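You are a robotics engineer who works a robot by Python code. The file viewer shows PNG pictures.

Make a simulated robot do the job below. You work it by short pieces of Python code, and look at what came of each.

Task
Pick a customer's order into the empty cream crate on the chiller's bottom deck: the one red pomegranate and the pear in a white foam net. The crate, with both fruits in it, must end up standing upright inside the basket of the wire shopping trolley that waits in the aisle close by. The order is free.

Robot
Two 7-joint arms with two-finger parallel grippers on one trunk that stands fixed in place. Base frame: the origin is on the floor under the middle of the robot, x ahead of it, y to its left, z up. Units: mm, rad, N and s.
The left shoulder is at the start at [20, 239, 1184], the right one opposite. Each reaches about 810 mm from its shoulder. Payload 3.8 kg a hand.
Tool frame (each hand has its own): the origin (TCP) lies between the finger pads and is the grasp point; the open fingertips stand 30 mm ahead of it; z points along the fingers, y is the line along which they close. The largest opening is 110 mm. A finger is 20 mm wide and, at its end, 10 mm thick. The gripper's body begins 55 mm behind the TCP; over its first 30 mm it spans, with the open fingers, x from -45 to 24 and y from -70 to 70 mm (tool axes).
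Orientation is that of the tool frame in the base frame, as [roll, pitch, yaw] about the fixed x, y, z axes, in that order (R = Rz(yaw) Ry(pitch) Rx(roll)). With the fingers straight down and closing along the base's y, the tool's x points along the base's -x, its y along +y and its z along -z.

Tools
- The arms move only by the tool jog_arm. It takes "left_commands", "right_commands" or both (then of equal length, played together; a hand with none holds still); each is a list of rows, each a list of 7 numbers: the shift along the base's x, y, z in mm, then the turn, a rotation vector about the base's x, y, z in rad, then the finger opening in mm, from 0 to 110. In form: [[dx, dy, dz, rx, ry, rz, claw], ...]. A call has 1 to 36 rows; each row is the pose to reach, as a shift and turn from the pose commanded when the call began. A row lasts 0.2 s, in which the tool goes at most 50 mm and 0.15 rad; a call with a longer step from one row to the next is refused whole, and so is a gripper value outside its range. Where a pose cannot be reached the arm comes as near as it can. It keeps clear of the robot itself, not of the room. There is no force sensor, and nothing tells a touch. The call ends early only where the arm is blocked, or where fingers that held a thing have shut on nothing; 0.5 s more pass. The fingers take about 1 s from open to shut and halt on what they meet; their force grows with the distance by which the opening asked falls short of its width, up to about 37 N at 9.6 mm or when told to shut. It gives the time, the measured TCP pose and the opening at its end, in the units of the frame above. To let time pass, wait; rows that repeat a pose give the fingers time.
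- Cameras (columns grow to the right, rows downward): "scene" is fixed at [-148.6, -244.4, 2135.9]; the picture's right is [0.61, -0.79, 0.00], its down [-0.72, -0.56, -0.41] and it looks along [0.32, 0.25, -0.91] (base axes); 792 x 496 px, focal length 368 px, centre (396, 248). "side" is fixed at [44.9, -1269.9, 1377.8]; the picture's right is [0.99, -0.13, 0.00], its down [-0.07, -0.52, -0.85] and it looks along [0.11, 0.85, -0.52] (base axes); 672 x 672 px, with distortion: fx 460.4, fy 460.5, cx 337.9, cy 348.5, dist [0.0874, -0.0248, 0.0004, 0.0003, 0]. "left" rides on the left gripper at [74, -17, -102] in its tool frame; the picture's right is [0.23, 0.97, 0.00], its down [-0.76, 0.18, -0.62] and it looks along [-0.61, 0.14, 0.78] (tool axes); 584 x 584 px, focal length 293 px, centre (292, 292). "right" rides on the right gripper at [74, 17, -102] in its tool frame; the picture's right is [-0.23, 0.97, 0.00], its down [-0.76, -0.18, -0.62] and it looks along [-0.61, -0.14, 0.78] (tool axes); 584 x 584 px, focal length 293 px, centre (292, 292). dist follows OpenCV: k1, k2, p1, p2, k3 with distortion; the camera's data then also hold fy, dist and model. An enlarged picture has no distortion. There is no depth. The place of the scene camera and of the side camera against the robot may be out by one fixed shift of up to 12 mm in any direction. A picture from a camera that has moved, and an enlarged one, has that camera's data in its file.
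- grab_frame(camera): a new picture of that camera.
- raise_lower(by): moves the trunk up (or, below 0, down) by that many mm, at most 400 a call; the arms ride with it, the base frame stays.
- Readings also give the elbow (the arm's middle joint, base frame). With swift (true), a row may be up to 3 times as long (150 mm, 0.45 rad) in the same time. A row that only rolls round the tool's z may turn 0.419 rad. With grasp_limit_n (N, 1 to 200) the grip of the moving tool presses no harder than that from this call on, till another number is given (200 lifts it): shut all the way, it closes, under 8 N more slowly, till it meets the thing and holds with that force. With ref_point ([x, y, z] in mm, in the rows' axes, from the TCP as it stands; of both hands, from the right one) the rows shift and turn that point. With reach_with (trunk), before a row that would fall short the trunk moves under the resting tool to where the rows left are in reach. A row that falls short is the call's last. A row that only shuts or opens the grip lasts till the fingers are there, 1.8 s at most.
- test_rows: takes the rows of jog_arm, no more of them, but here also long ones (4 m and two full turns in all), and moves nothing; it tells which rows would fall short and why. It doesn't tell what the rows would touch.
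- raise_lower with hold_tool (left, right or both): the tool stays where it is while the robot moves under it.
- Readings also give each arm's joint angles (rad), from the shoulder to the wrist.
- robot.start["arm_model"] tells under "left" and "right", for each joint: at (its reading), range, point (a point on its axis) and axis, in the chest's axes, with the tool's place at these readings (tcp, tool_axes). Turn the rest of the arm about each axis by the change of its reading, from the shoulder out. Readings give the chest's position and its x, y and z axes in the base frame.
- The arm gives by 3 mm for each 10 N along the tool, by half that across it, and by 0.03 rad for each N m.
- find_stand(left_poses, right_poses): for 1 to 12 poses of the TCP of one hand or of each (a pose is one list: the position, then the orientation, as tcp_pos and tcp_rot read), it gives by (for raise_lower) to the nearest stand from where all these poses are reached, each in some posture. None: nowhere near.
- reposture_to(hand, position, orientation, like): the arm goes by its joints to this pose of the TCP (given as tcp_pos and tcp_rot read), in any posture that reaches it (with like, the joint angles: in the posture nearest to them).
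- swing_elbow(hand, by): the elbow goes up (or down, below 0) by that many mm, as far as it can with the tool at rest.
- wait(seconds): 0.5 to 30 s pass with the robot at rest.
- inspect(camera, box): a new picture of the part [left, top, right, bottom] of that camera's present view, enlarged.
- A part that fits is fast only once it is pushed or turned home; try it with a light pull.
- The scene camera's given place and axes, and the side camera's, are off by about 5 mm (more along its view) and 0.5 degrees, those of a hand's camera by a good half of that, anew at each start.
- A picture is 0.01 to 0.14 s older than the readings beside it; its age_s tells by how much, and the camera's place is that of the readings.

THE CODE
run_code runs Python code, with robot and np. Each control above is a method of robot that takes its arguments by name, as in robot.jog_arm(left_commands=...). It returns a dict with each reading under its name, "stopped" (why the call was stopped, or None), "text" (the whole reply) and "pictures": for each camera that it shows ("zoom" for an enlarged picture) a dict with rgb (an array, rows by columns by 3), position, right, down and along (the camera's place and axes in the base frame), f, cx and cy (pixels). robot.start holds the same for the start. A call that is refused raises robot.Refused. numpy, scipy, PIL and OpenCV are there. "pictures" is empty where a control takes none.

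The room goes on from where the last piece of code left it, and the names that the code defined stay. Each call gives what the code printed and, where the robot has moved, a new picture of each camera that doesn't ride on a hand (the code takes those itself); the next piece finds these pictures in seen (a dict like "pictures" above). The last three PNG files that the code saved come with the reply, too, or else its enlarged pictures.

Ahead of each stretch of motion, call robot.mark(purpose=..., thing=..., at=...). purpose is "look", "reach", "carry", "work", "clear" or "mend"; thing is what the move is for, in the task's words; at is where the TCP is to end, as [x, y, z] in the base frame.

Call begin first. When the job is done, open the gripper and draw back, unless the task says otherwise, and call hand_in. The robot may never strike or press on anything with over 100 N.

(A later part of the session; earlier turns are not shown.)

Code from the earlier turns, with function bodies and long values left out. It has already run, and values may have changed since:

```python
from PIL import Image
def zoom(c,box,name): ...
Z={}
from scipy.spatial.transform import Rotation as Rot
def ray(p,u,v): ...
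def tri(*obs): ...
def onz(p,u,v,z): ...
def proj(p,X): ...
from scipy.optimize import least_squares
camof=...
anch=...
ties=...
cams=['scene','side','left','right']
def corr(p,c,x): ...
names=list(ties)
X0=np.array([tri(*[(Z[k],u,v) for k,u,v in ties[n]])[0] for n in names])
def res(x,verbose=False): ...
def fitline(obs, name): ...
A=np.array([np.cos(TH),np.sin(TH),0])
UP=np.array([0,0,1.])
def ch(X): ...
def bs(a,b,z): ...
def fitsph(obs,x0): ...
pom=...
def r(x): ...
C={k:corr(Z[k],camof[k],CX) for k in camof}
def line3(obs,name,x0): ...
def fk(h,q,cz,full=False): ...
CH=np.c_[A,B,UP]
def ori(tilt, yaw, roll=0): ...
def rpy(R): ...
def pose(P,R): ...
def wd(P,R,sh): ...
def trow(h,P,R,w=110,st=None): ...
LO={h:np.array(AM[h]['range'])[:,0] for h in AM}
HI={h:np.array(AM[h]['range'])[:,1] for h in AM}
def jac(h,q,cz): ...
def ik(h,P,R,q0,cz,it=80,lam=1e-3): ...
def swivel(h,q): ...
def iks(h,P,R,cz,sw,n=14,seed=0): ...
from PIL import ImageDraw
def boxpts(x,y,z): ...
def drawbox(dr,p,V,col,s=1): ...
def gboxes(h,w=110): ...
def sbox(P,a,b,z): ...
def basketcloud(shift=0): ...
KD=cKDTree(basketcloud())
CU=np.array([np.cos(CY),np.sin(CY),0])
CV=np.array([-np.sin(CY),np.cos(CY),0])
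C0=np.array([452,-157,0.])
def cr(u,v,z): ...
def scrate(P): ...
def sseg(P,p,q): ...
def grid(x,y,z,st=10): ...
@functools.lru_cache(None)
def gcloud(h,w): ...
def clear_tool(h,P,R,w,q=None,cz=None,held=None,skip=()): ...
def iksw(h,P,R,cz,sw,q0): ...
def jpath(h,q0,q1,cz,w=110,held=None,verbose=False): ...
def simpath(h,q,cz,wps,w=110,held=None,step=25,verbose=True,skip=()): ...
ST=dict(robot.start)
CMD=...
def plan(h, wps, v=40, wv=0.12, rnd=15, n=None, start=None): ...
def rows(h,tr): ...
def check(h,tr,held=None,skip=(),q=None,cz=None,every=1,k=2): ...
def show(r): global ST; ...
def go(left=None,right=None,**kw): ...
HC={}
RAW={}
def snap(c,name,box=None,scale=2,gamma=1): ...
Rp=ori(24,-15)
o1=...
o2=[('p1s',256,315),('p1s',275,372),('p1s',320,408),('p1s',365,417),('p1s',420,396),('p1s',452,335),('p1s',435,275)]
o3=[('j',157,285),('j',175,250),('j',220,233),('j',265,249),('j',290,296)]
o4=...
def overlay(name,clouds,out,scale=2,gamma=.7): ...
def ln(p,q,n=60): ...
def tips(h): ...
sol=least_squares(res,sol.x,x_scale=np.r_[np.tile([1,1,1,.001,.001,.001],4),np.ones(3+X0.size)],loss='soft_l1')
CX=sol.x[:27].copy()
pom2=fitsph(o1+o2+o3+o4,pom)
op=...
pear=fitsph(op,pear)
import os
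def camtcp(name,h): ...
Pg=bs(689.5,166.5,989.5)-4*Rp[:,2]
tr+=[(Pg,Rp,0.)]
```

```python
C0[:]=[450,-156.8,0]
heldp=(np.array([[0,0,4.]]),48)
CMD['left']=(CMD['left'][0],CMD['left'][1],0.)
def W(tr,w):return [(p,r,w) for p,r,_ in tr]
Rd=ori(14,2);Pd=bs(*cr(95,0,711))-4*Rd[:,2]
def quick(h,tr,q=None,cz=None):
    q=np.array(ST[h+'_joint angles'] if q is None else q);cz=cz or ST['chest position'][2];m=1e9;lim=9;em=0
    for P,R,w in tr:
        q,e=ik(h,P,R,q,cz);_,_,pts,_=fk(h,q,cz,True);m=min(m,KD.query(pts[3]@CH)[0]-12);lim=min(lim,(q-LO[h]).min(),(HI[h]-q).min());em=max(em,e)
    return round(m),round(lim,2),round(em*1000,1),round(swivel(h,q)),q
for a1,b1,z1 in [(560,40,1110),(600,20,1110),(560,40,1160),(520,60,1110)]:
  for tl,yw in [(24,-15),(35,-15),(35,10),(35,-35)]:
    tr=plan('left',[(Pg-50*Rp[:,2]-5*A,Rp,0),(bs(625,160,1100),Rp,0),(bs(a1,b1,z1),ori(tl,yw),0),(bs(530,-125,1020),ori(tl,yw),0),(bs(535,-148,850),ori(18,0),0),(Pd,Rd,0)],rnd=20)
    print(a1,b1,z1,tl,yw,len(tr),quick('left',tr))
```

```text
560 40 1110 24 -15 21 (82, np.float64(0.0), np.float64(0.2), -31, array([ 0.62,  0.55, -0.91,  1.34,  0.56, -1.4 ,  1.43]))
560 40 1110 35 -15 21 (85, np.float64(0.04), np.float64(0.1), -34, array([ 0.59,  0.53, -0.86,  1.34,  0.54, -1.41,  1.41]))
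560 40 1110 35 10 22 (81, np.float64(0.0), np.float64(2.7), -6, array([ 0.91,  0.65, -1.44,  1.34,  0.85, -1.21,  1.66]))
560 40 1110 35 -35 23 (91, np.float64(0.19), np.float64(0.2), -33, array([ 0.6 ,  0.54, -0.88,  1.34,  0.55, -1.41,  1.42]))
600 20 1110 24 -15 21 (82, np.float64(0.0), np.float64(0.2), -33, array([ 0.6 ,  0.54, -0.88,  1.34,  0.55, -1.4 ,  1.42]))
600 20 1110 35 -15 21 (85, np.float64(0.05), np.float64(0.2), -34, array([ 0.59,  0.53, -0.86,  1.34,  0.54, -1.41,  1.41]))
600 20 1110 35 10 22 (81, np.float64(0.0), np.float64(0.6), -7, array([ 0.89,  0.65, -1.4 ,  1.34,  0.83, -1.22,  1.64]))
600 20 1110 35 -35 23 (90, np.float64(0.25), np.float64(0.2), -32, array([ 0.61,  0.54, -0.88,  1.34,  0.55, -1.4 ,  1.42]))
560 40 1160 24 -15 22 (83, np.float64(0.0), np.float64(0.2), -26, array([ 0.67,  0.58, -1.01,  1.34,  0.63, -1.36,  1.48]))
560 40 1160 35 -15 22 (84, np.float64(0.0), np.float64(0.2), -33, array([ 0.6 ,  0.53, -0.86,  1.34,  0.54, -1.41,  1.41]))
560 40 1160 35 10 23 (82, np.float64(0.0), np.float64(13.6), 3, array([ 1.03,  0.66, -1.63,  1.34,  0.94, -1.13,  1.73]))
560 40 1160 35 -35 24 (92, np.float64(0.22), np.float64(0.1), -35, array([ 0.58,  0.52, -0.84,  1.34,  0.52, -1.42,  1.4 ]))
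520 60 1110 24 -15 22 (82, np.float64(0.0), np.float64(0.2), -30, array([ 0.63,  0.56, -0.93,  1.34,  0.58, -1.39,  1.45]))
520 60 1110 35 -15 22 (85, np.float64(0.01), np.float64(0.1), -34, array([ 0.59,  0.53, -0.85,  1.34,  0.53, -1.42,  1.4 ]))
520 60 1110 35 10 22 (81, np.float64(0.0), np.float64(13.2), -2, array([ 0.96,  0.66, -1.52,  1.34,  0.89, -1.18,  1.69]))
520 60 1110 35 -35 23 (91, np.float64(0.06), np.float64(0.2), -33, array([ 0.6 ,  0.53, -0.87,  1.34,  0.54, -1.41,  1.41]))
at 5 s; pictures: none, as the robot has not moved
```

```python
for o in [[('g',471,290),('r1',311,405)],[('g',269,328),('r1',435,255)]]:
    X,e=tri(*[(C[k],u,v) for k,u,v in o]);print(ch(X),e)
trc=plan('left',[(Pg-50*Rp[:,2]-9*A,Rp,0),(bs(622,160,1102),ori(26,-17),0),(bs(590,20,1108),ori(35,-33),0),(bs(535,-120,1030),ori(33,-30),0),(bs(535,-148,860),ori(18,-4),0),(Pd,Rd,0)],v=36,rnd=18)
qe=check('left',W(trc,94),held=heldp,k=3)
print(robot.test_rows(left_commands=rows('left',trc))['text'])
```

```text
[ 744.2 -211.7  655.3] [0.4, 0.4]
[727.  -46.4 655.2] [1.9, 1.9]
0 [ 680.7  168.2 1004.8] [ 0.72  1.8  -0.89  1.83  1.42 -1.04  0.71] sw 13 e 0.0 [(10, 'held', 'basket'), (19, 'body', 'sh2'), (21, 'held', 'lip1')]
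1 [ 666.2  170.3 1028. ] [ 0.74  1.85 -0.87  1.9   1.46 -1.07  0.72] sw 13 e 0.0 [(21, 'body', 'sh2'), (24, 'held', 'basket'), (35, 'fing', 'basket')]
2 [ 648.5  168.4 1057.1] [ 0.77  1.91 -0.83  1.97  1.5  -1.11  0.73] sw 12 e 0.0 [(28, 'body', 'sh2'), (29, 'held', 'basket'), (34, 'body', 'sh3')]
3 [ 631.6  161.9 1085.2] [ 0.8   1.95 -0.78  2.03  1.54 -1.16  0.74] sw 11 e 0.0 [(35, 'held', 'sh2'), (36, 'held', 'basket'), (39, 'body', 'sh3')]
4 [ 619.   143.  1101.2] [ 0.81  1.95 -0.72  2.08  1.53 -1.19  0.77] sw 9 e 0.0 [(39, 'held', 'sh2'), (44, 'held', 'basket'), (46, 'body', 'sh3')]
5 [ 610.8  110.9 1104.1] [ 0.79  1.88 -0.66  2.13  1.48 -1.22  0.8 ] sw 6 e 0.1 [(44, 'held', 'basket'), (46, 'held', 'sh2'), (54, 'body', 'sh3')]
6 [ 603.1   77.5 1105.5] [ 0.77  1.79 -0.59  2.16  1.42 -1.26  0.84] sw 2 e 0.1 [(39, 'held', 'basket'), (53, 'fing', 'basket'), (53, 'held', 'sh2')]
7 [ 595.4   44.1 1106.6] [ 0.75  1.67 -0.51  2.19  1.34 -1.33  0.86] sw -4 e 0.2 [(35, 'held', 'basket'), (58, 'fing', 'basket'), (60, 'held', 'sh2')]
8 [ 586.5   12.4 1101.8] [ 0.75  1.52 -0.46  2.21  1.24 -1.44  0.88] sw -11 e 0.1 [(29, 'held', 'basket'), (60, 'fing', 'basket'), (70, 'held', 'sh2')]
9 [ 575.6  -16.5 1087.6] [ 0.77  1.35 -0.47  2.23  1.13 -1.57  0.93] sw -17 e 0.0 [(21, 'held', 'basket'), (37, 'fing', 'basket'), (46, 'elbow', 'basket2')]
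10 [ 564.5  -45.  1071.8] [ 0.81  1.21 -0.53  2.23  1.03 -1.66  0.98] sw -21 e 0.1 [(19, 'fing', 'basket'), (23, 'held', 'basket'), (47, 'elbow', 'basket2')]
11 [ 553.3  -73.4 1056. ] [ 0.85  1.09 -0.6   2.21  0.94 -1.73  1.03] sw -24 e 0.0 [(22, 'fing', 'basket'), (37, 'held', 'basket'), (59, 'elbow', 'basket')]
12 [ 542.5 -101.2 1039.6] [ 0.87  0.99 -0.67  2.19  0.86 -1.77  1.07] sw -26 e 0.0 [(37, 'elbow', 'basket'), (38, 'fore', 'basket'), (43, 'fing', 'basket')]
13 [ 535.9 -120.3 1016.4] [ 0.87  0.91 -0.72  2.14  0.79 -1.79  1.13] sw -27 e 0.0 [(25, 'elbow', 'basket'), (25, 'fore', 'basket'), (41, 'upper', 'basket')]
14 [ 535.  -127.6  983.8] [ 0.83  0.86 -0.76  2.08  0.74 -1.8   1.2 ] sw -28 e 0.0 [(16, 'fore', 'basket'), (21, 'elbow', 'basket'), (37, 'upper', 'basket')]
15 [ 535.  -133.2  949.9] [ 0.79  0.81 -0.79  2.01  0.71 -1.79  1.27] sw -29 e 0.0 [(13, 'fore', 'basket'), (21, 'elbow', 'basket'), (37, 'upper', 'basket')]
16 [ 535.  -138.8  916. ] [ 0.76  0.76 -0.81  1.92  0.68 -1.78  1.33] sw -30 e 0.0 [(15, 'fore', 'basket'), (24, 'elbow', 'basket'), (40, 'upper', 'basket')]
17 [ 535.1 -144.2  882. ] [ 0.73  0.71 -0.82  1.83  0.65 -1.75  1.39] sw -31 e 0.0 [(23, 'fore', 'basket'), (30, 'elbow', 'basket'), (46, 'upper', 'basket')]
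18 [ 535.9 -147.6  847.9] [ 0.7   0.67 -0.84  1.73  0.63 -1.71  1.42] sw -32 e 0.0 [(33, 'fore', 'basket'), (39, 'elbow', 'basket'), (55, 'upper', 'basket')]
19 [ 537.8 -148.1  813.6] [ 0.67  0.64 -0.85  1.65  0.61 -1.64  1.43] sw -32 e 0.0 [(39, 'fing', 'crate'), (45, 'fore', 'basket'), (45, 'held', 'crate')]
20 [ 539.8 -148.1  779.3] [ 0.64  0.61 -0.86  1.56  0.58 -1.56  1.43] sw -32 e 0.0 [(31, 'fing', 'crate'), (35, 'held', 'crate'), (57, 'fore', 'basket')]
21 [ 541.7 -148.2  747.1] [ 0.62  0.58 -0.87  1.46  0.56 -1.48  1.43] sw -32 e 0.0 [(29, 'fing', 'crate'), (35, 'held', 'deck'), (36, 'held', 'crate')]
22 [ 543.  -148.2  725.6] [ 0.61  0.55 -0.88  1.38  0.55 -1.43  1.42] sw -32 e 0.0 [(14, 'held', 'deck'), (29, 'fing', 'crate'), (30, 'body', 'crate')]
23 [ 543.6 -148.2  714.9] [ 0.6   0.54 -0.88  1.34  0.55 -1.4   1.42] sw -32 e 0.0 [(3, 'held', 'deck'), (23, 'fing', 'deck'), (24, 'cam', 'crate')]
worst [(3, 'held', 'deck'), (10, 'held', 'basket'), (13, 'fore', 'basket')]
every row is in reach
at 5 s; pictures: scene, side
```

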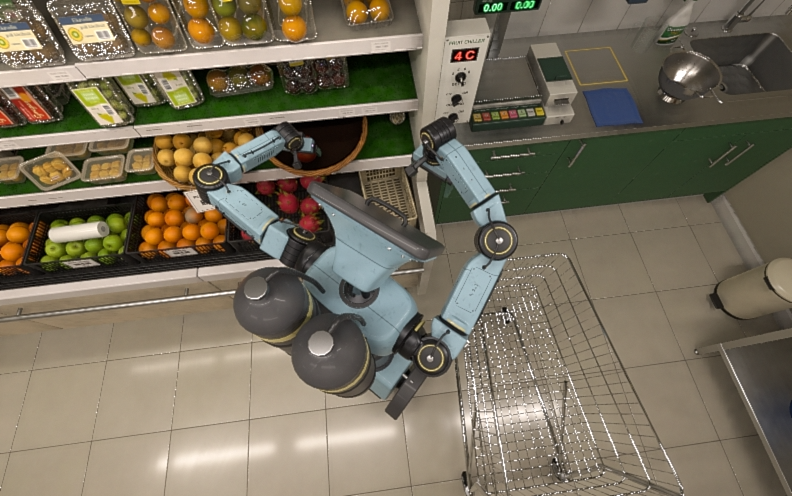

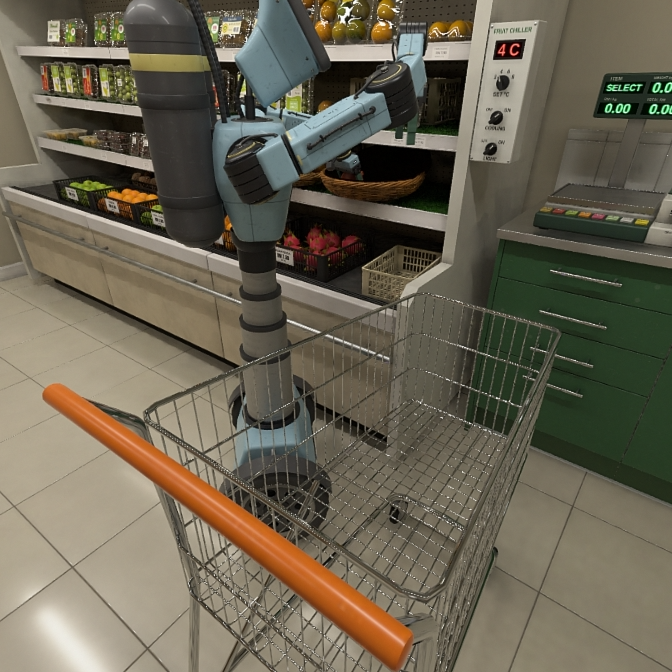

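```python
def fitcrate(obs,x0):
    def r(x):
        a0,b0,th,Lc,Wc,zt,zb=x;U=bs(np.cos(th),np.sin(th),0);V=bs(-np.sin(th),np.cos(th),0);O=bs(a0,b0,0);out=[]
        E={'F':(O+UP*zt,V),'B':(O+U*Lc+UP*zt,V),'L':(O+V*Wc/2+UP*zt,U),'R':(O-V*Wc/2+UP*zt,U),'Fb':(O+U*2+UP*zb,V),'Lb':(O+V*(Wc/2-2)+UP*zb,U)}
        for e,k,u,v in obs:
            o,d=ray(C[k],u,v);P,t=E[e];m=np.cross(t,d);m/=np.linalg.norm(m);out.append((P-o)@m)
        return out
    s=least_squares(r,x0,x_scale=[1,1,.005,1,1,1,1]);print(s.x,np.degrees(s.x[2]),np.round(s.fun,1));return s.x
oc=[('F','r1',252,68),('F','r1',110,314),('F','l1',277,124),('F','l1',160,232),('F','f',120,264),('F','f',380,324),('F','h',385,172),('F','h',348,178),
('L','r1',283,62),('L','r1',525,253),('L','l1',305,129),('L','l1',476,337),('L','f',106,250),('L','f',300,124),('L','g',233,250),('L','g',264,403),
('R','r1',118,337),('R','r1',325,456),('R','g',502,222),('R','g',571,494),('R','h',403,150),('B','f',330,121),('B','f',580,170),
('Fb','f',110,416),('Fb','f',285,459),('Fb','r1',212,80),('Fb','r1',96,288),('Lb','l1',320,101),('Lb','l1',483,310)]
cx=fitcrate(oc,[450,-157,.09,300,200,763,655])
trc=plan('left',[(Pg-50*Rp[:,2]-9*A,Rp,0),(bs(622,160,1102),ori(26,-17),0),(bs(585,20,1112),ori(35,-33),0),(bs(535,-118,1070),ori(35,-28),0)],v=36,rnd=18)
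q1=check('left',W(trc,94),held=heldp,every=0)
Rq=ori(55,-20);Pq=pear[:3]-10*Rq[:,2]
for sw in (10,20,30):
    q2,c=iksw('left',trc[-1][0],trc[-1][1],1184,sw,q1);print('sw',sw,q2,'elbow dz',fk('left',q2,0,True)[2][3][2]-fk('left',q1,0,True)[2][3][2])
    t2=plan('left',[(bs(535,-148,860),ori(18,-4),94),(Pd,Rd,94)],start=trc[-1]);q3=check('left',t2,q=q2,every=0);print(q3,swivel('left',q3))
    t3=plan('left',[(bs(520,-148,820),ori(18,0),104),(bs(550,-140,1000),ori(42,-12),90),(bs(700,-175,1020),Rq,84)],start=t2[-1]);q4=check('left',t3,q=q3,every=0);print(q4,swivel('left',q4))
    t4=plan('left',[(Pq,Rq,82)],start=t3[-1],v=20);q4,_=ik('left',t3[-1][0],t3[-1][1],q4,1114);q5=check('left',t4,q=q4,cz=1114,every=3,k=6)
```

```text
[ 449.53 -155.66    0.09  301.86  205.01  761.94  661.38] 5.1771409424856945 [-2.  -0.6 -0.4  0.7  0.3 -0.3  1.8  2.7  1.3  1.   0.2 -0.6  0.9 -0.1  0.1 -1.4  1.5  2.7 -0.  -4.6  0.4  0.2 -0.2 -0.1  0.9 -1.2 -1.  -1.  -0.1]
worst [(10, 'held', 'basket'), (19, 'body', 'sh2'), (21, 'body', 'sh2')]
sw 10 [ 2.02  1.06 -1.95  2.18  1.14 -1.36  1.46] elbow dz 171.64884294692024
worst [(17, 'fore', 'basket'), (19, 'fore', 'basket'), (23, 'fing', 'deck')]
[ 1.28  0.6  -2.06  1.34  1.14 -0.94  1.86] 23.50294309599806
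worst [(20, 'fore', 'basket'), (26, 'fing', 'crate'), (28, 'fing', 'crate')]
[ 1.83  0.86 -2.12  1.64  0.67 -1.03  1.64] 20.96348405462758
0 [ 706.5 -176.8 1017.2] [ 1.95  0.87 -2.09  1.63  0.82 -1.06  1.49] sw 19 e 0.0 [(32, 'body', 'basket'), (34, 'body', 'sh2'), (34, 'fing', 'basket'), (42, 'fing', 'wall'), (55, 'body', 'wall'), (59, 'flange', 'sh2')]
3 [ 752.3 -189.6  997.5] [ 1.87  0.79 -2.09  1.39  0.85 -0.92  1.42] sw 21 e 0.0 [(26, 'body', 'basket'), (30, 'fing', 'wall'), (33, 'fing', 'basket'), (37, 'body', 'sh2'), (40, 'flange', 'sh2'), (42, 'body', 'wall')]
6 [ 801.3 -203.3  976.5] [ 1.77  0.68 -2.08  1.08  0.95 -0.76  1.28] sw 23 e 0.0 [(16, 'fing', 'wall'), (16, 'wrist', 'sh2'), (23, 'cam', 'lip1'), (25, 'body', 'basket'), (27, 'fore', 'sh2'), (28, 'body', 'wall')]
9 [ 843.1 -215.1  958.5] [ 1.64  0.52 -2.03  0.67  1.16 -0.62  1.  ] sw 24 e 0.1 [(3, 'wrist', 'sh2'), (5, 'fing', 'wall'), (15, 'fing', 'sh1'), (16, 'body', 'wall'), (20, 'fore', 'sh2'), (22, 'cam', 'sh1')]
10 [ 848.2 -216.5  956.3] [ 1.61  0.49 -2.01  0.59  1.21 -0.6   0.94] sw 24 e 0.0 [(3, 'fing', 'wall'), (5, 'wrist', 'sh2'), (13, 'fing', 'sh1'), (15, 'body', 'wall'), (20, 'cam', 'sh1'), (21, 'fore', 'sh2')]
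worst [(3, 'fing', 'wall'), (3, 'wrist', 'sh2'), (4, 'wrist', 'sh2')]
sw 20 [ 2.27  0.99 -2.26  2.18  1.2  -1.21  1.52] elbow dz 215.0777880424502
worst [(23, 'fing', 'deck'), (24, 'cam', 'crate'), (29, 'fing', 'crate')]
[ 1.39  0.53 -2.28  1.34  1.25 -0.82  1.92] 34.587080448403256
worst [(26, 'fing', 'crate'), (28, 'fing', 'crate'), (30, 'fing', 'crate')]
[ 2.    0.77 -2.39  1.64  0.72 -0.93  1.79] 33.134238795926784
0 [ 706.5 -176.8 1017.2] [ 2.14  0.77 -2.38  1.63  0.89 -0.94  1.63] sw 32 e 0.0 [(32, 'body', 'basket'), (34, 'body', 'sh2'), (34, 'fing', 'basket'), (42, 'fing', 'wall'), (55, 'body', 'wall'), (59, 'flange', 'sh2')]
3 [ 752.3 -189.6  997.5] [ 2.03  0.7  -2.37  1.39  0.94 -0.8   1.55] sw 34 e 0.0 [(26, 'body', 'basket'), (30, 'fing', 'wall'), (33, 'fing', 'basket'), (37, 'body', 'sh2'), (40, 'flange', 'sh2'), (42, 'body', 'wall')]
6 [ 801.3 -203.3  976.5] [ 1.88  0.61 -2.36  1.08  1.07 -0.65  1.39] sw 37 e 0.0 [(16, 'fing', 'wall'), (17, 'wrist', 'sh2'), (23, 'cam', 'lip1'), (25, 'body', 'basket'), (27, 'fore', 'sh2'), (28, 'body', 'wall')]
9 [ 843.1 -215.1  958.5] [ 1.7   0.48 -2.28  0.67  1.34 -0.55  1.05] sw 37 e 0.1 [(2, 'wrist', 'sh2'), (5, 'fing', 'wall'), (15, 'fing', 'sh1'), (16, 'body', 'wall'), (19, 'fore', 'sh2'), (22, 'cam', 'sh1')]
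10 [ 848.2 -216.5  956.3] [ 1.67  0.46 -2.25  0.59  1.39 -0.54  0.97] sw 37 e 0.0 [(3, 'fing', 'wall'), (4, 'wrist', 'sh2'), (13, 'fing', 'sh1'), (15, 'body', 'wall'), (20, 'cam', 'sh1'), (20, 'fore', 'sh2')]
worst [(2, 'wrist', 'sh2'), (3, 'fing', 'wall'), (4, 'wrist', 'sh2')]
sw 30 [ 2.44  0.88 -2.49  2.18  1.24 -1.06  1.58] elbow dz 255.82624488062257
worst [(23, 'fing', 'deck'), (24, 'cam', 'crate'), (29, 'fing', 'crate')]
[ 1.47  0.47 -2.43  1.34  1.34 -0.73  1.96] 42.877277679562056
worst [(26, 'fing', 'crate'), (28, 'fing', 'crate'), (30, 'fing', 'crate')]
[ 2.09  0.68 -2.57  1.64  0.75 -0.85  1.91] 42.39984602835138
0 [ 706.5 -176.8 1017.2] [ 2.23  0.68 -2.56  1.63  0.94 -0.84  1.73] sw 41 e 0.0 [(32, 'body', 'basket'), (34, 'body', 'sh2'), (34, 'fing', 'basket'), (42, 'fing', 'wall'), (55, 'body', 'wall'), (59, 'flange', 'sh2')]
3 [ 752.3 -189.6  997.5] [ 2.11  0.62 -2.56  1.39  1.   -0.71  1.64] sw 44 e 0.0 [(26, 'body', 'basket'), (30, 'fing', 'wall'), (33, 'fing', 'basket'), (37, 'body', 'sh2'), (40, 'flange', 'sh2'), (42, 'body', 'wall')]
6 [ 801.3 -203.3  976.5] [ 1.95  0.54 -2.54  1.08  1.16 -0.58  1.45] sw 47 e 0.1 [(14, 'wrist', 'sh2'), (16, 'fing', 'wall'), (23, 'cam', 'lip1'), (25, 'body', 'basket'), (27, 'fore', 'sh2'), (28, 'body', 'wall')]
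9 [ 843.1 -215.1  958.5] [ 1.74  0.45 -2.43  0.67  1.46 -0.5   1.06] sw 46 e 0.1 [(2, 'wrist', 'sh2'), (5, 'fing', 'wall'), (15, 'fing', 'sh1'), (16, 'body', 'wall'), (18, 'fore', 'sh2'), (22, 'cam', 'sh1')]
10 [ 848.2 -216.5  956.3] [ 1.7   0.43 -2.4   0.59  1.52 -0.5   0.98] sw 45 e 0.0 [(3, 'fing', 'wall'), (4, 'wrist', 'sh2'), (13, 'fing', 'sh1'), (15, 'body', 'wall'), (19, 'fore', 'sh2'), (20, 'cam', 'sh1')]
worst [(2, 'wrist', 'sh2'), (3, 'fing', 'wall'), (4, 'wrist', 'sh2')]
at 5 s; pictures: none, as the robot has not moved
```

```python
C0[:]=[449.5,-155.7,0]
Pd=bs(*cr(95,0,711))-4*Rd[:,2]
print(robot.test_rows(left_commands=rows('left',trc))['text'])
robot.mark(purpose='carry',thing='red pomegranate',at=[float(v) for v in Pd])
r=go(left=trc)
q1=np.array(ST['left_joint angles']);print('sw',swivel('left',q1))
if r['stopped'] is None and q1[1]<1.3 and ST['left_width']>85:
    q2,c=iksw('left',trc[-1][0],trc[-1][1],1184,24,q1);dz=fk('left',q2,0,True)[2][3][2]-fk('left',q1,0,True)[2][3][2];print(q2,dz)
    show(robot.swing_elbow(hand='left',by=float(dz)));print('sw',swivel('left',np.array(ST['left_joint angles'])))
snap('left','p3',scale=2,gamma=.8);snap('right','p3r',scale=2,gamma=.8);
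```

```text
every row is in reach
clock: 8.4
left_tcp_pos: [462.7, 293.8, 1070.0]
left_tcp_rot: [3.139, 0.606, -2.851]
left_width: 93.2
left_joint angles: [1.033, 0.934, -0.766, 2.173, 0.876, -1.85, 1.15]
left_elbow: [211.9, 485.8, 1095.3]
right_tcp_pos: [417.7, 57.5, 1230.6]
right_tcp_rot: [3.141, 0.0, 3.139]
right_width: 109.8
right_joint angles: [1.983, -0.024, -1.37, 1.166, -1.25, 1.892, -1.855]
right_elbow: [308.1, -202.5, 1321.0]
left joints allow a turn about the tool's z of: [4.363, -1.92]
trunk travel left (down, up): [-281.0, 289.0]
chest position: [0.6, 0.2, 1183.9]
chest axes: [[1.0, -0.0001, -0.0003], [0.0001, 1.0, -0.0001], [0.0003, 0.0001, 1.0]]
stopped: None
left ch [ 534.9 -119.4 1070. ] err [-0.1 -1.4  0. ] [ 0.24  0.19 -0.27] elbow [ 493.3  193.7 1095.3]
right ch [ 336.  -254.7 1230.6] err [ 0.3 -0.4 -0.3] [-0.    0.   -0.11] elbow [  74.7 -361.  1321. ]
sw -25.916737644679365
[ 2.35  0.95 -2.36  2.18  1.22 -1.15  1.55] 216.81271330915604
clock: 10.9
left_tcp_pos: [462.7, 294.4, 1070.7]
left_tcp_rot: [3.139, 0.606, -2.851]
left_width: 93.2
left_joint angles: [2.328, 0.953, -2.335, 2.171, 1.218, -1.166, 1.532]
left_elbow: [182.9, 485.3, 1308.7]
right_tcp_pos: [417.6, 58.0, 1230.7]
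right_tcp_rot: [3.141, 0.0, 3.141]
right_width: 109.8
right_joint angles: [1.979, -0.026, -1.367, 1.166, -1.255, 1.895, -1.855]
right_elbow: [313.1, -200.1, 1316.0]
trunk travel left (down, up): [-281.0, 289.0]
chest position: [0.6, 0.4, 1184.1]
chest axes: [[1.0, 0.0, -0.0003], [0.0, 1.0, -0.0003], [0.0003, 0.0003, 1.0]]
stopped: None
left ch [ 535.4 -119.  1070.7] err [ 0.4 -1.   0.7] [ 0.24  0.19 -0.27] elbow [ 472.5  213.8 1308.7]
right ch [ 336.3 -254.3 1230.7] err [ 0.6 -0.  -0.2] [0. 0. 0.] elbow [  79.9 -362.9 1316. ]
sw 23.211725162836437
at 11 s; pictures: scene, side, p3.png, p3r.png
```

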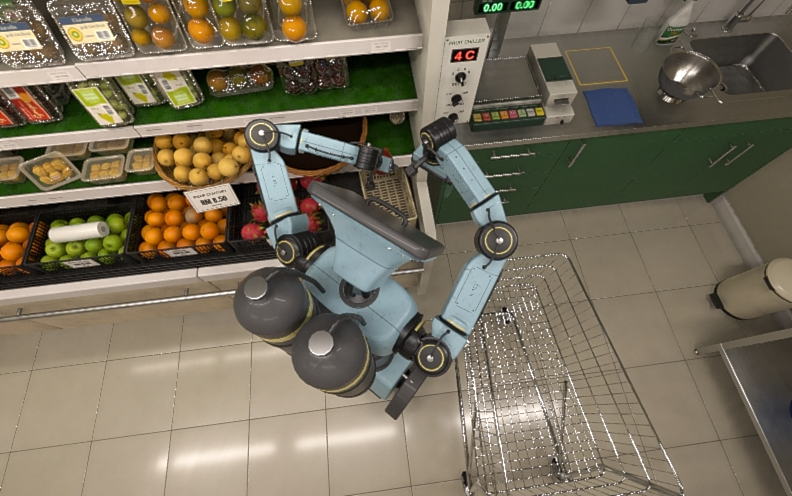

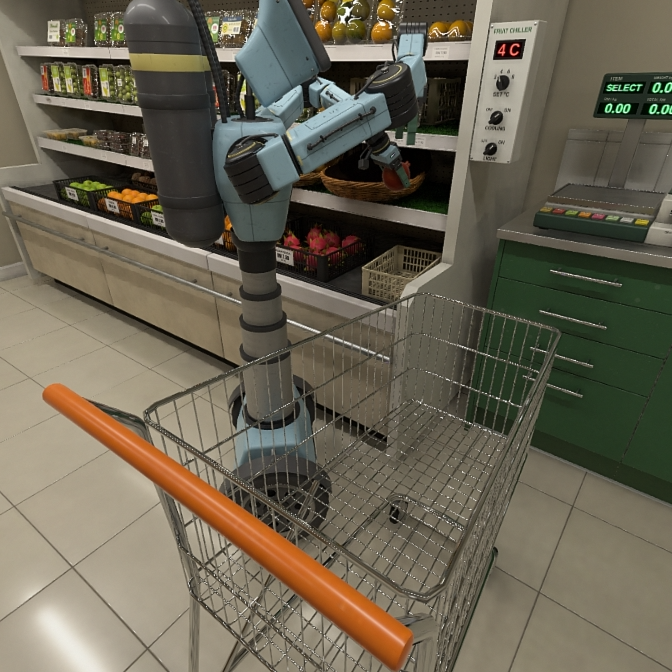

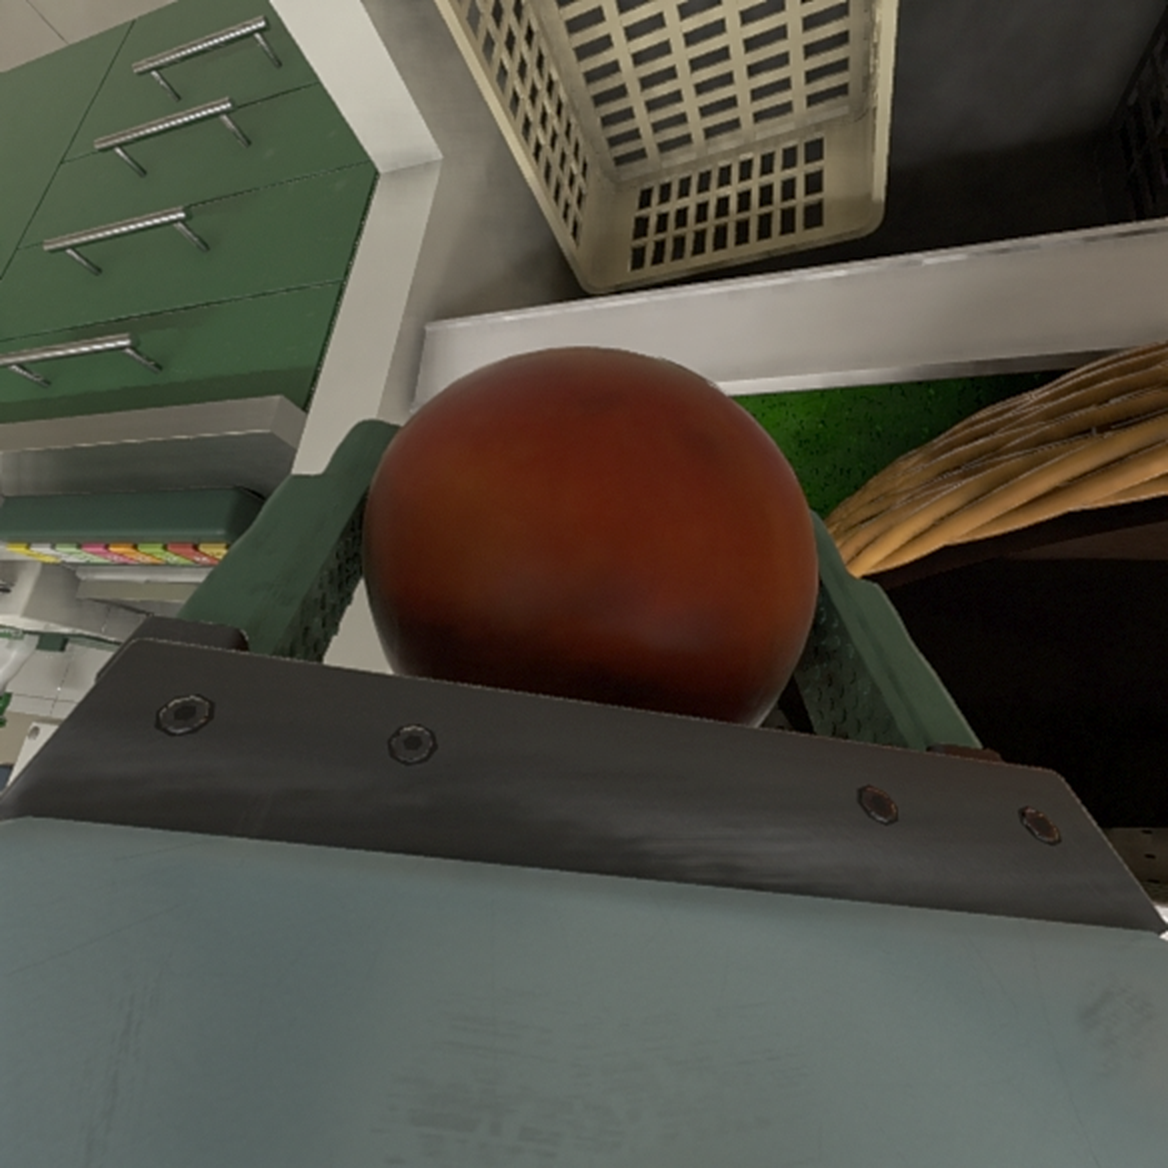

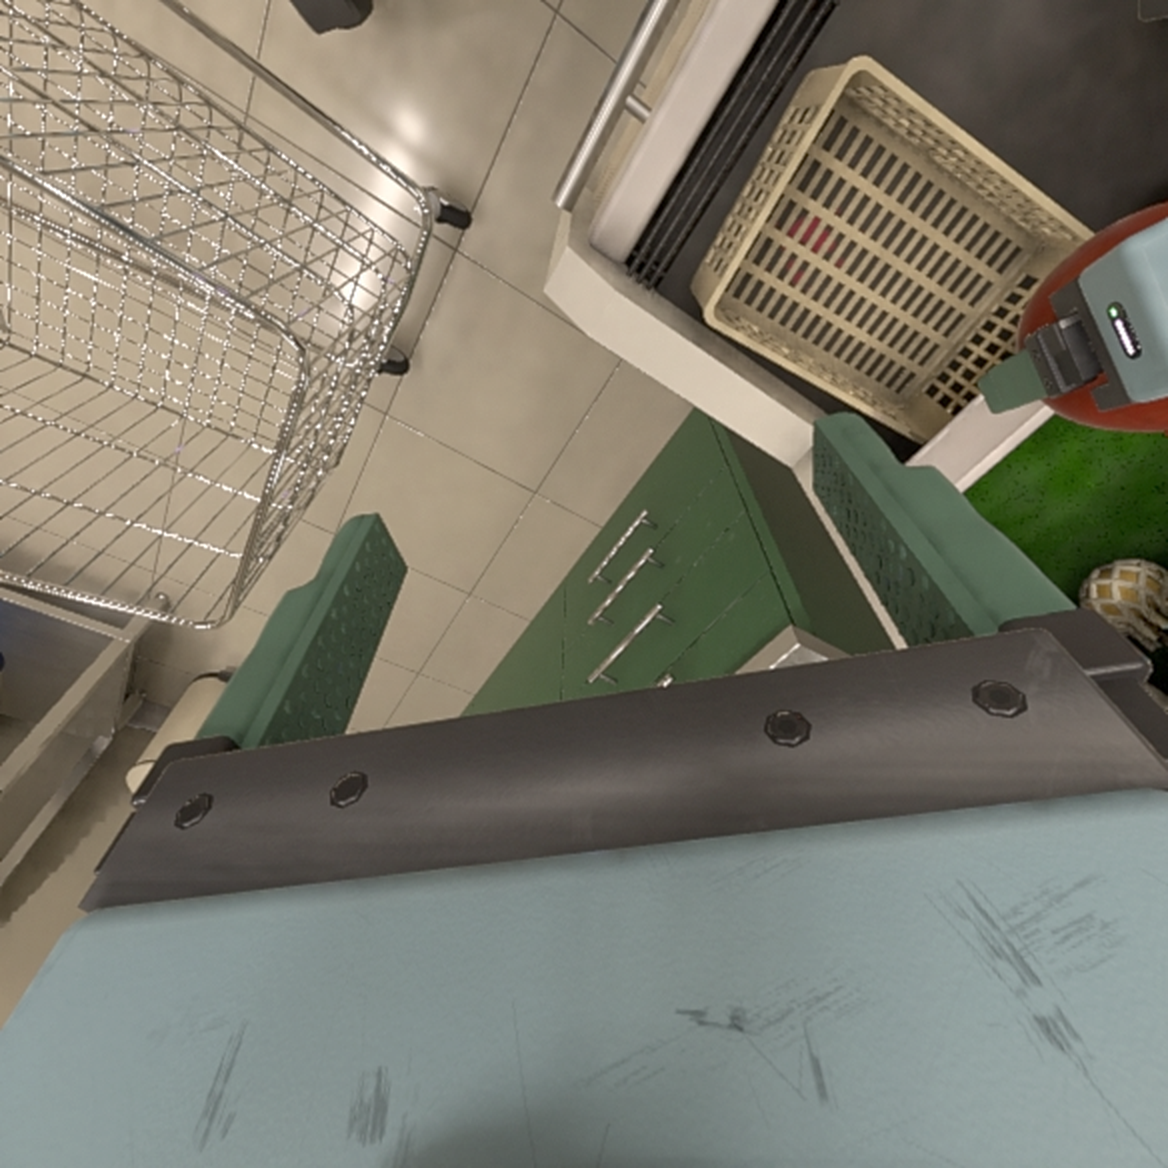

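```python
for o in [[('g',471,290),('p3',616/2,168/2)],[('g',269,328),('p3',848/2,94/2)],[('r1',311,405),('p3',616/2,168/2)],[('r1',435,255),('p3',848/2,94/2)],[('f',322,274),('g',269,328),('p3',848/2,94/2)],[('f',578,224),('g',580,313),('p3',442/2,158/2)],[('f',355,142),('p3',823/2,226/2)],[('f',348,264),('p3',824/2,137/2),('g',285,301)]]:
    X,e=tri(*[(C[k],u,v) for k,u,v in o]);print(ch(X),e)
Rm=Rot.from_euler('xyz',ST['left_tcp_rot']).as_matrix()
ob=[(u/2,v/2) for u,v in [(364,530),(385,450),(440,388),(510,355),(580,346),(660,358),(740,405),(795,475),(818,560),(805,650),(765,720),(392,672)]]
s=least_squares(lambda x:[np.linalg.norm(np.cross(x-ray(C['p3'],u,v)[0],ray(C['p3'],u,v)[1]))-46.8 for u,v in ob],np.array(ST['left_tcp_pos']));print(Rm.T@(s.x-ST['left_tcp_pos']),s.fun)
t2=plan('left',[(bs(535,-148,880),ori(18,-4),0),(Pd,Rd,0)],v=34);q3=check('left',W(t2,94),held=heldp,every=2)
```

```text
[ 741.5 -211.3  658.9] [0.6, 0.6]
[720.6 -46.5 665.8] [1.2, 1.2]
[ 742.3 -211.8  657. ] [0.2, 0.2]
[729.1 -45.6 649.8] [0.7, 0.7]
[728.  -47.4 657.2] [3.7, 1.3, 2.9]
[ 630.8 -277.3  776.8] [0.4, 0.4, 0.6]
[741.9 -60.7 751.5] [0.7, 0.7]
[747.4 -60.4 662.9] [0.0, 1.1, 1.1]
[-1.65  0.61  5.63] [-0.21  1.3   1.12  0.12 -0.67 -0.71 -0.66 -0.1   0.28  0.41  0.49 -1.51]
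0 [ 535.  -120.  1057.2] [ 2.3   0.94 -2.34  2.16  1.21 -1.16  1.58] sw 24 e 0.0 [(65, 'fing', 'basket'), (80, 'held', 'basket')]
2 [ 535.  -129.1  999.8] [ 2.15  0.85 -2.35  2.07  1.2  -1.13  1.74] sw 28 e 0.0 [(68, 'fing', 'basket'), (78, 'held', 'lip1')]
4 [ 535.  -139.2  936. ] [ 1.98  0.76 -2.35  1.94  1.24 -1.08  1.86] sw 31 e 0.0 [(62, 'held', 'lip1'), (64, 'held', 'sh1')]
6 [ 535.5 -147.5  872.1] [ 1.81  0.67 -2.34  1.77  1.29 -1.01  1.92] sw 33 e 0.0 [(63, 'held', 'lip1'), (64, 'held', 'sh1')]
8 [ 538.6 -147.6  807.6] [ 1.66  0.61 -2.35  1.63  1.26 -0.92  1.96] sw 35 e 0.0 [(38, 'fing', 'crate'), (43, 'held', 'crate')]
10 [ 541.7 -147.3  745.1] [ 1.5   0.55 -2.34  1.45  1.26 -0.83  1.96] sw 37 e 0.0 [(29, 'fing', 'crate'), (33, 'held', 'deck')]
12 [ 543.1 -147.1  714.9] [ 1.42  0.51 -2.33  1.35  1.28 -0.79  1.94] sw 38 e 0.0 [(3, 'held', 'deck'), (23, 'fing', 'deck')]
worst [(3, 'held', 'deck'), (13, 'held', 'deck'), (23, 'fing', 'deck')]
at 11 s; pictures: none, as the robot has not moved
```

```python
Pd=bs(*cr(93,0,712))
robot.mark(purpose='carry',thing='red pomegranate',at=[float(v) for v in Pd])
t2=plan('left',[(bs(535,-148,880),ori(18,-4),0),(Pd,Rd,0)],v=32)
go(left=t2)
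snap('left','p4',scale=2,gamma=.8);snap('side','p4s',[345,225,457,337],1.5,.8);
```

```text
clock: 14.2
left_tcp_pos: [488.2, 278.3, 713.1]
left_tcp_rot: [3.139, 0.247, -2.326]
left_width: 93.2
left_joint angles: [1.304, 0.581, -2.114, 1.346, 1.155, -0.911, 1.881]
left_elbow: [287.3, 394.1, 1092.2]
right_tcp_pos: [417.5, 57.8, 1230.8]
right_tcp_rot: [3.141, 0.0, 3.141]
right_width: 109.8
right_joint angles: [1.981, -0.026, -1.365, 1.164, -1.253, 1.897, -1.855]
right_elbow: [314.1, -199.0, 1315.2]
left joints allow a turn about the tool's z of: [4.887, -1.222]
trunk travel left (down, up): [-281.0, 289.0]
chest position: [-0.1, 1.2, 1183.1]
chest axes: [[1.0, 0.0, -0.0003], [0.0, 1.0, -0.0002], [0.0003, 0.0002, 1.0]]
stopped: None
left ch [ 542.  -148.4  713.1] err [-0.1 -1.2  1.1] [ 0.15 -0.15 -0.23] elbow [ 481.8   75.5 1092.2]
right ch [ 336.1 -254.3 1230.8] err [ 0.4 -0.1 -0.1] [0. 0. 0.] elbow [  81.4 -362.8 1315.2]
at 14 s; pictures: scene, side, p4.png, p4s.png
```

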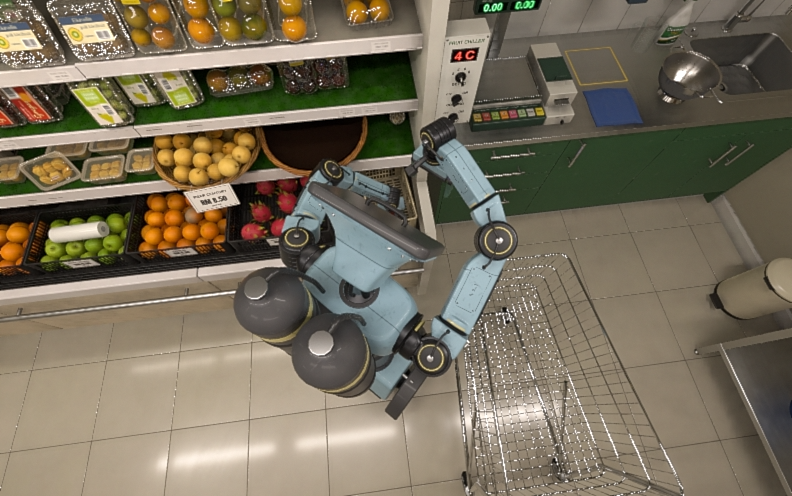

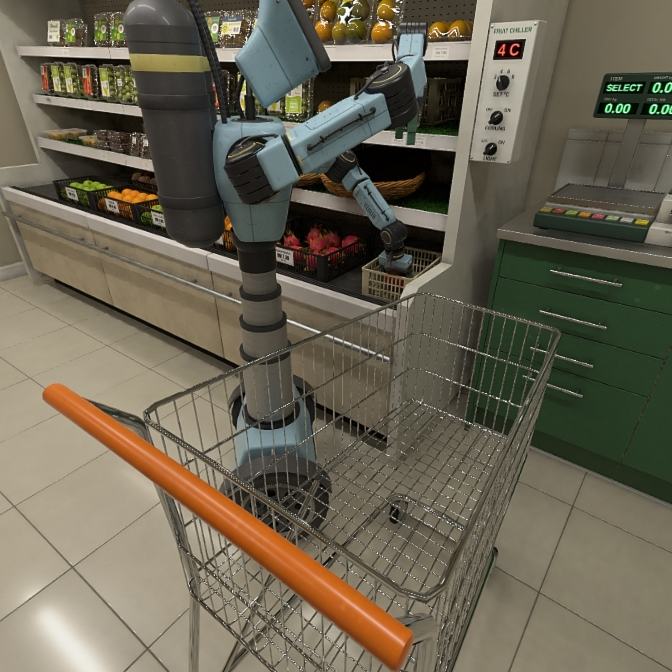

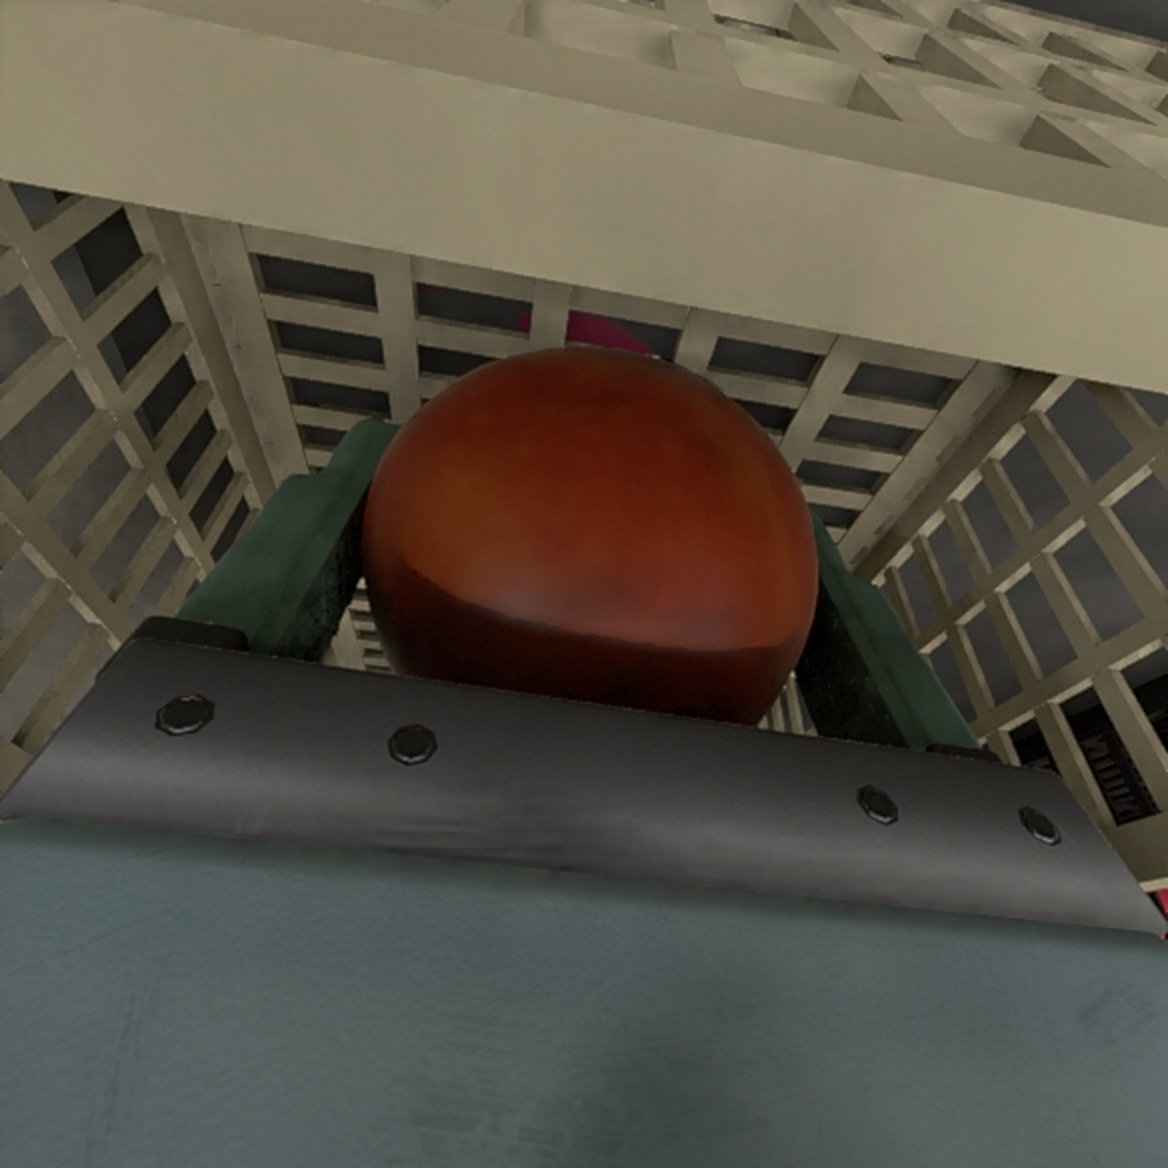

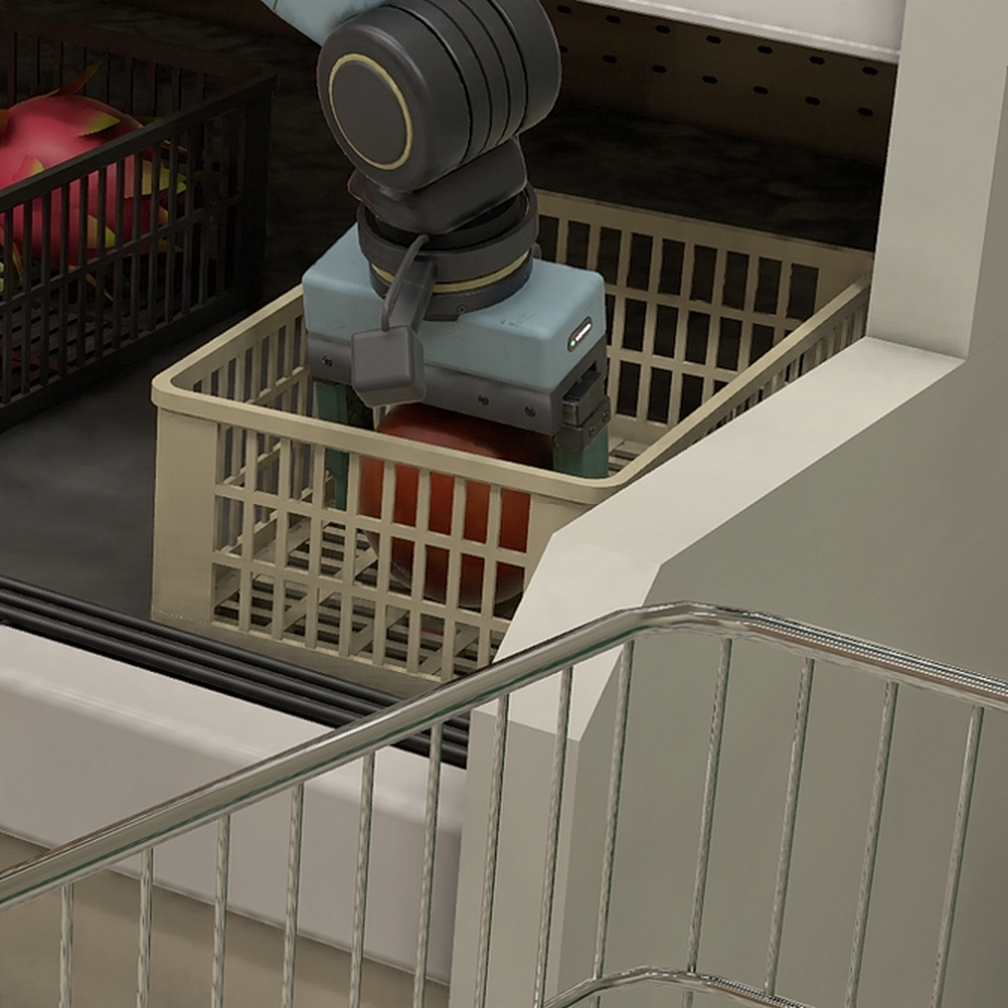

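```python
for z in (655,660,665):
    vs=[(ch(onz(C['p4'],u/2,v/2,z))-C0)@CV for u,v in [(256,254),(265,290),(308,467),(960,380),(938,408),(858,512)]];print(z,np.round(vs,1),np.mean(vs[3:])-np.mean(vs[:3]))
for z in (760,763):
    print(z,[(round((ch(onz(C['p4'],u/2,v/2,z))-C0)@CU,1),round((ch(onz(C['p4'],u/2,v/2,z))-C0)@CV,1)) for u,v in [(2,179),(1166,392),(75,2),(1166,227)]])
print(ch(camtcp('p4','left')),swivel('left',np.array(ST['left_joint angles'])))
q=np.array(ST['left_joint angles']);_,_,pts,axs=fk('left',q,ST['chest position'][2],True)
Rm=Rot.from_euler('xyz',ST['left_tcp_rot']).as_matrix();wc=np.array(ST['left_tcp_pos'])-190*Rm[:,2]
a6=axs[5];e1=axs[4];e2=np.cross(a6,e1);tt=np.linspace(0,2*np.pi,60)
snap('side','p4t',[325,160,437,272],1.5,.8)
overlay('p4t',[(np.vstack([wc+a6*s+36*(np.outer(np.cos(tt),e1)+np.outer(np.sin(tt),e2)) for s in(-44,44)]),'yellow'),(np.vstack([wc+(pts[4]-pts[5])*t*1.3+(36+14*t)*(np.outer(np.cos(tt),a6)+np.outer(np.sin(tt),e2)) for t in(.25,.5,.75,1)]),'red')],'ov',1.7)
Rq=ori(57,-20)
Ppp=bs(672,-168,1022)
t3=plan('left',[(Pd-90*Rd[:,2]+8*A,ori(16,1),108),(bs(545,-145,950),ori(34,-8),98),(bs(600,-155,1025),ori(50,-17),88),(Ppp,Rq,84)],start=(Pd,Rd,108.),rnd=22,v=36)
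q4=check('left',t3,every=1,k=3)
```

```text
655 [-82.4 -82.5 -83.9  83.8  83.7  83.6] 166.6135362566671
660 [-79.8 -79.9 -81.2  80.   79.9  79.9] 160.2307412486011
665 [-77.2 -77.3 -78.6  76.4  76.2  76.1] 153.9264228778026
760 [(np.float64(9.0), np.float64(-37.9)), (np.float64(8.6), np.float64(16.1)), (np.float64(2.6), np.float64(-32.0)), (np.float64(2.2), np.float64(9.1))]
763 [(np.float64(7.6), np.float64(-35.2)), (np.float64(7.2), np.float64(12.7)), (np.float64(1.9), np.float64(-30.0)), (np.float64(1.5), np.float64(6.6))]
[ 541.9 -149.1  711.1] 25.987366265126077
0 [ 540.  -147.4  725.4] [ 1.33  0.6  -2.11  1.4   1.15 -0.93  1.9 ] sw 25 e 0.0 [(22, 'fing', 'crate'), (23, 'fore', 'basket'), (30, 'body', 'crate')]
1 [ 535.8 -147.6  752.2] [ 1.39  0.64 -2.11  1.49  1.14 -0.99  1.93] sw 25 e 0.0 [(22, 'fing', 'crate'), (31, 'fore', 'basket'), (46, 'body', 'crate')]
2 [ 531.4 -147.8  785.7] [ 1.46  0.67 -2.11  1.6   1.14 -1.05  1.96] sw 23 e 0.0 [(28, 'fing', 'crate'), (44, 'fore', 'basket'), (61, 'fing', 'lowwall')]
3 [ 531.1 -147.6  819.3] [ 1.54  0.71 -2.11  1.69  1.11 -1.12  1.98] sw 23 e 0.0 [(38, 'fing', 'crate'), (60, 'fore', 'basket'), (67, 'fing', 'lowwall')]
4 [ 534.3 -147.   852.9] [ 1.61  0.73 -2.12  1.78  1.07 -1.18  1.99] sw 22 e 0.0 [(65, 'fing', 'crate'), (78, 'fore', 'basket'), (80, 'fing', 'lowwall')]
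5 [ 538.  -146.3  886.6] [ 1.68  0.76 -2.12  1.86  1.03 -1.24  2.  ] sw 22 e 0.0 [(84, 'fing', 'lip1'), (85, 'fing', 'sh1'), (93, 'body', 'lip1')]
6 [ 542.1 -145.7  920.1] [ 1.75  0.78 -2.13  1.92  1.   -1.29  1.99] sw 21 e 0.0 [(75, 'fing', 'lip1'), (76, 'fing', 'sh1'), (96, 'body', 'basket')]
7 [ 550.5 -146.3  951.7] [ 1.82  0.8  -2.13  1.97  0.96 -1.33  1.96] sw 21 e 0.0 [(63, 'fing', 'lip1'), (65, 'fing', 'sh1'), (86, 'fing', 'basket')]
8 [ 566.9 -149.   979.5] [ 1.87  0.83 -2.14  1.99  0.9  -1.34  1.91] sw 21 e 0.0 [(51, 'fing', 'lip1'), (62, 'fing', 'sh1'), (68, 'fing', 'basket')]
9 [ 586.7 -152.6 1004.9] [ 1.91  0.85 -2.15  1.99  0.82 -1.32  1.86] sw 21 e 0.0 [(53, 'fing', 'lip1'), (57, 'fing', 'basket'), (67, 'fing', 'sh1')]
10 [ 611.5 -157.1 1020.7] [ 1.93  0.87 -2.16  1.96  0.74 -1.27  1.81] sw 21 e 0.0 [(50, 'fing', 'basket'), (59, 'fing', 'lip1'), (61, 'fing', 'wall')]
11 [ 640.9 -162.4 1023.1] [ 1.91  0.88 -2.18  1.88  0.67 -1.19  1.78] sw 22 e 0.0 [(43, 'fing', 'basket'), (56, 'body', 'basket'), (56, 'fing', 'wall')]
12 [ 661.6 -166.1 1022.4] [ 1.9   0.88 -2.18  1.82  0.62 -1.13  1.77] sw 22 e 0.0 [(38, 'fing', 'basket'), (45, 'body', 'basket'), (53, 'fing', 'wall')]
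13 [ 672. -168. 1022.] [ 1.89  0.87 -2.19  1.78  0.6  -1.1   1.76] sw 23 e 0.0 [(36, 'fing', 'basket'), (41, 'body', 'basket'), (51, 'fing', 'wall')]
worst [(22, 'fing', 'crate'), (22, 'fing', 'crate'), (23, 'fore', 'basket')]
at 14 s; pictures: p4t.png, ov.png
```

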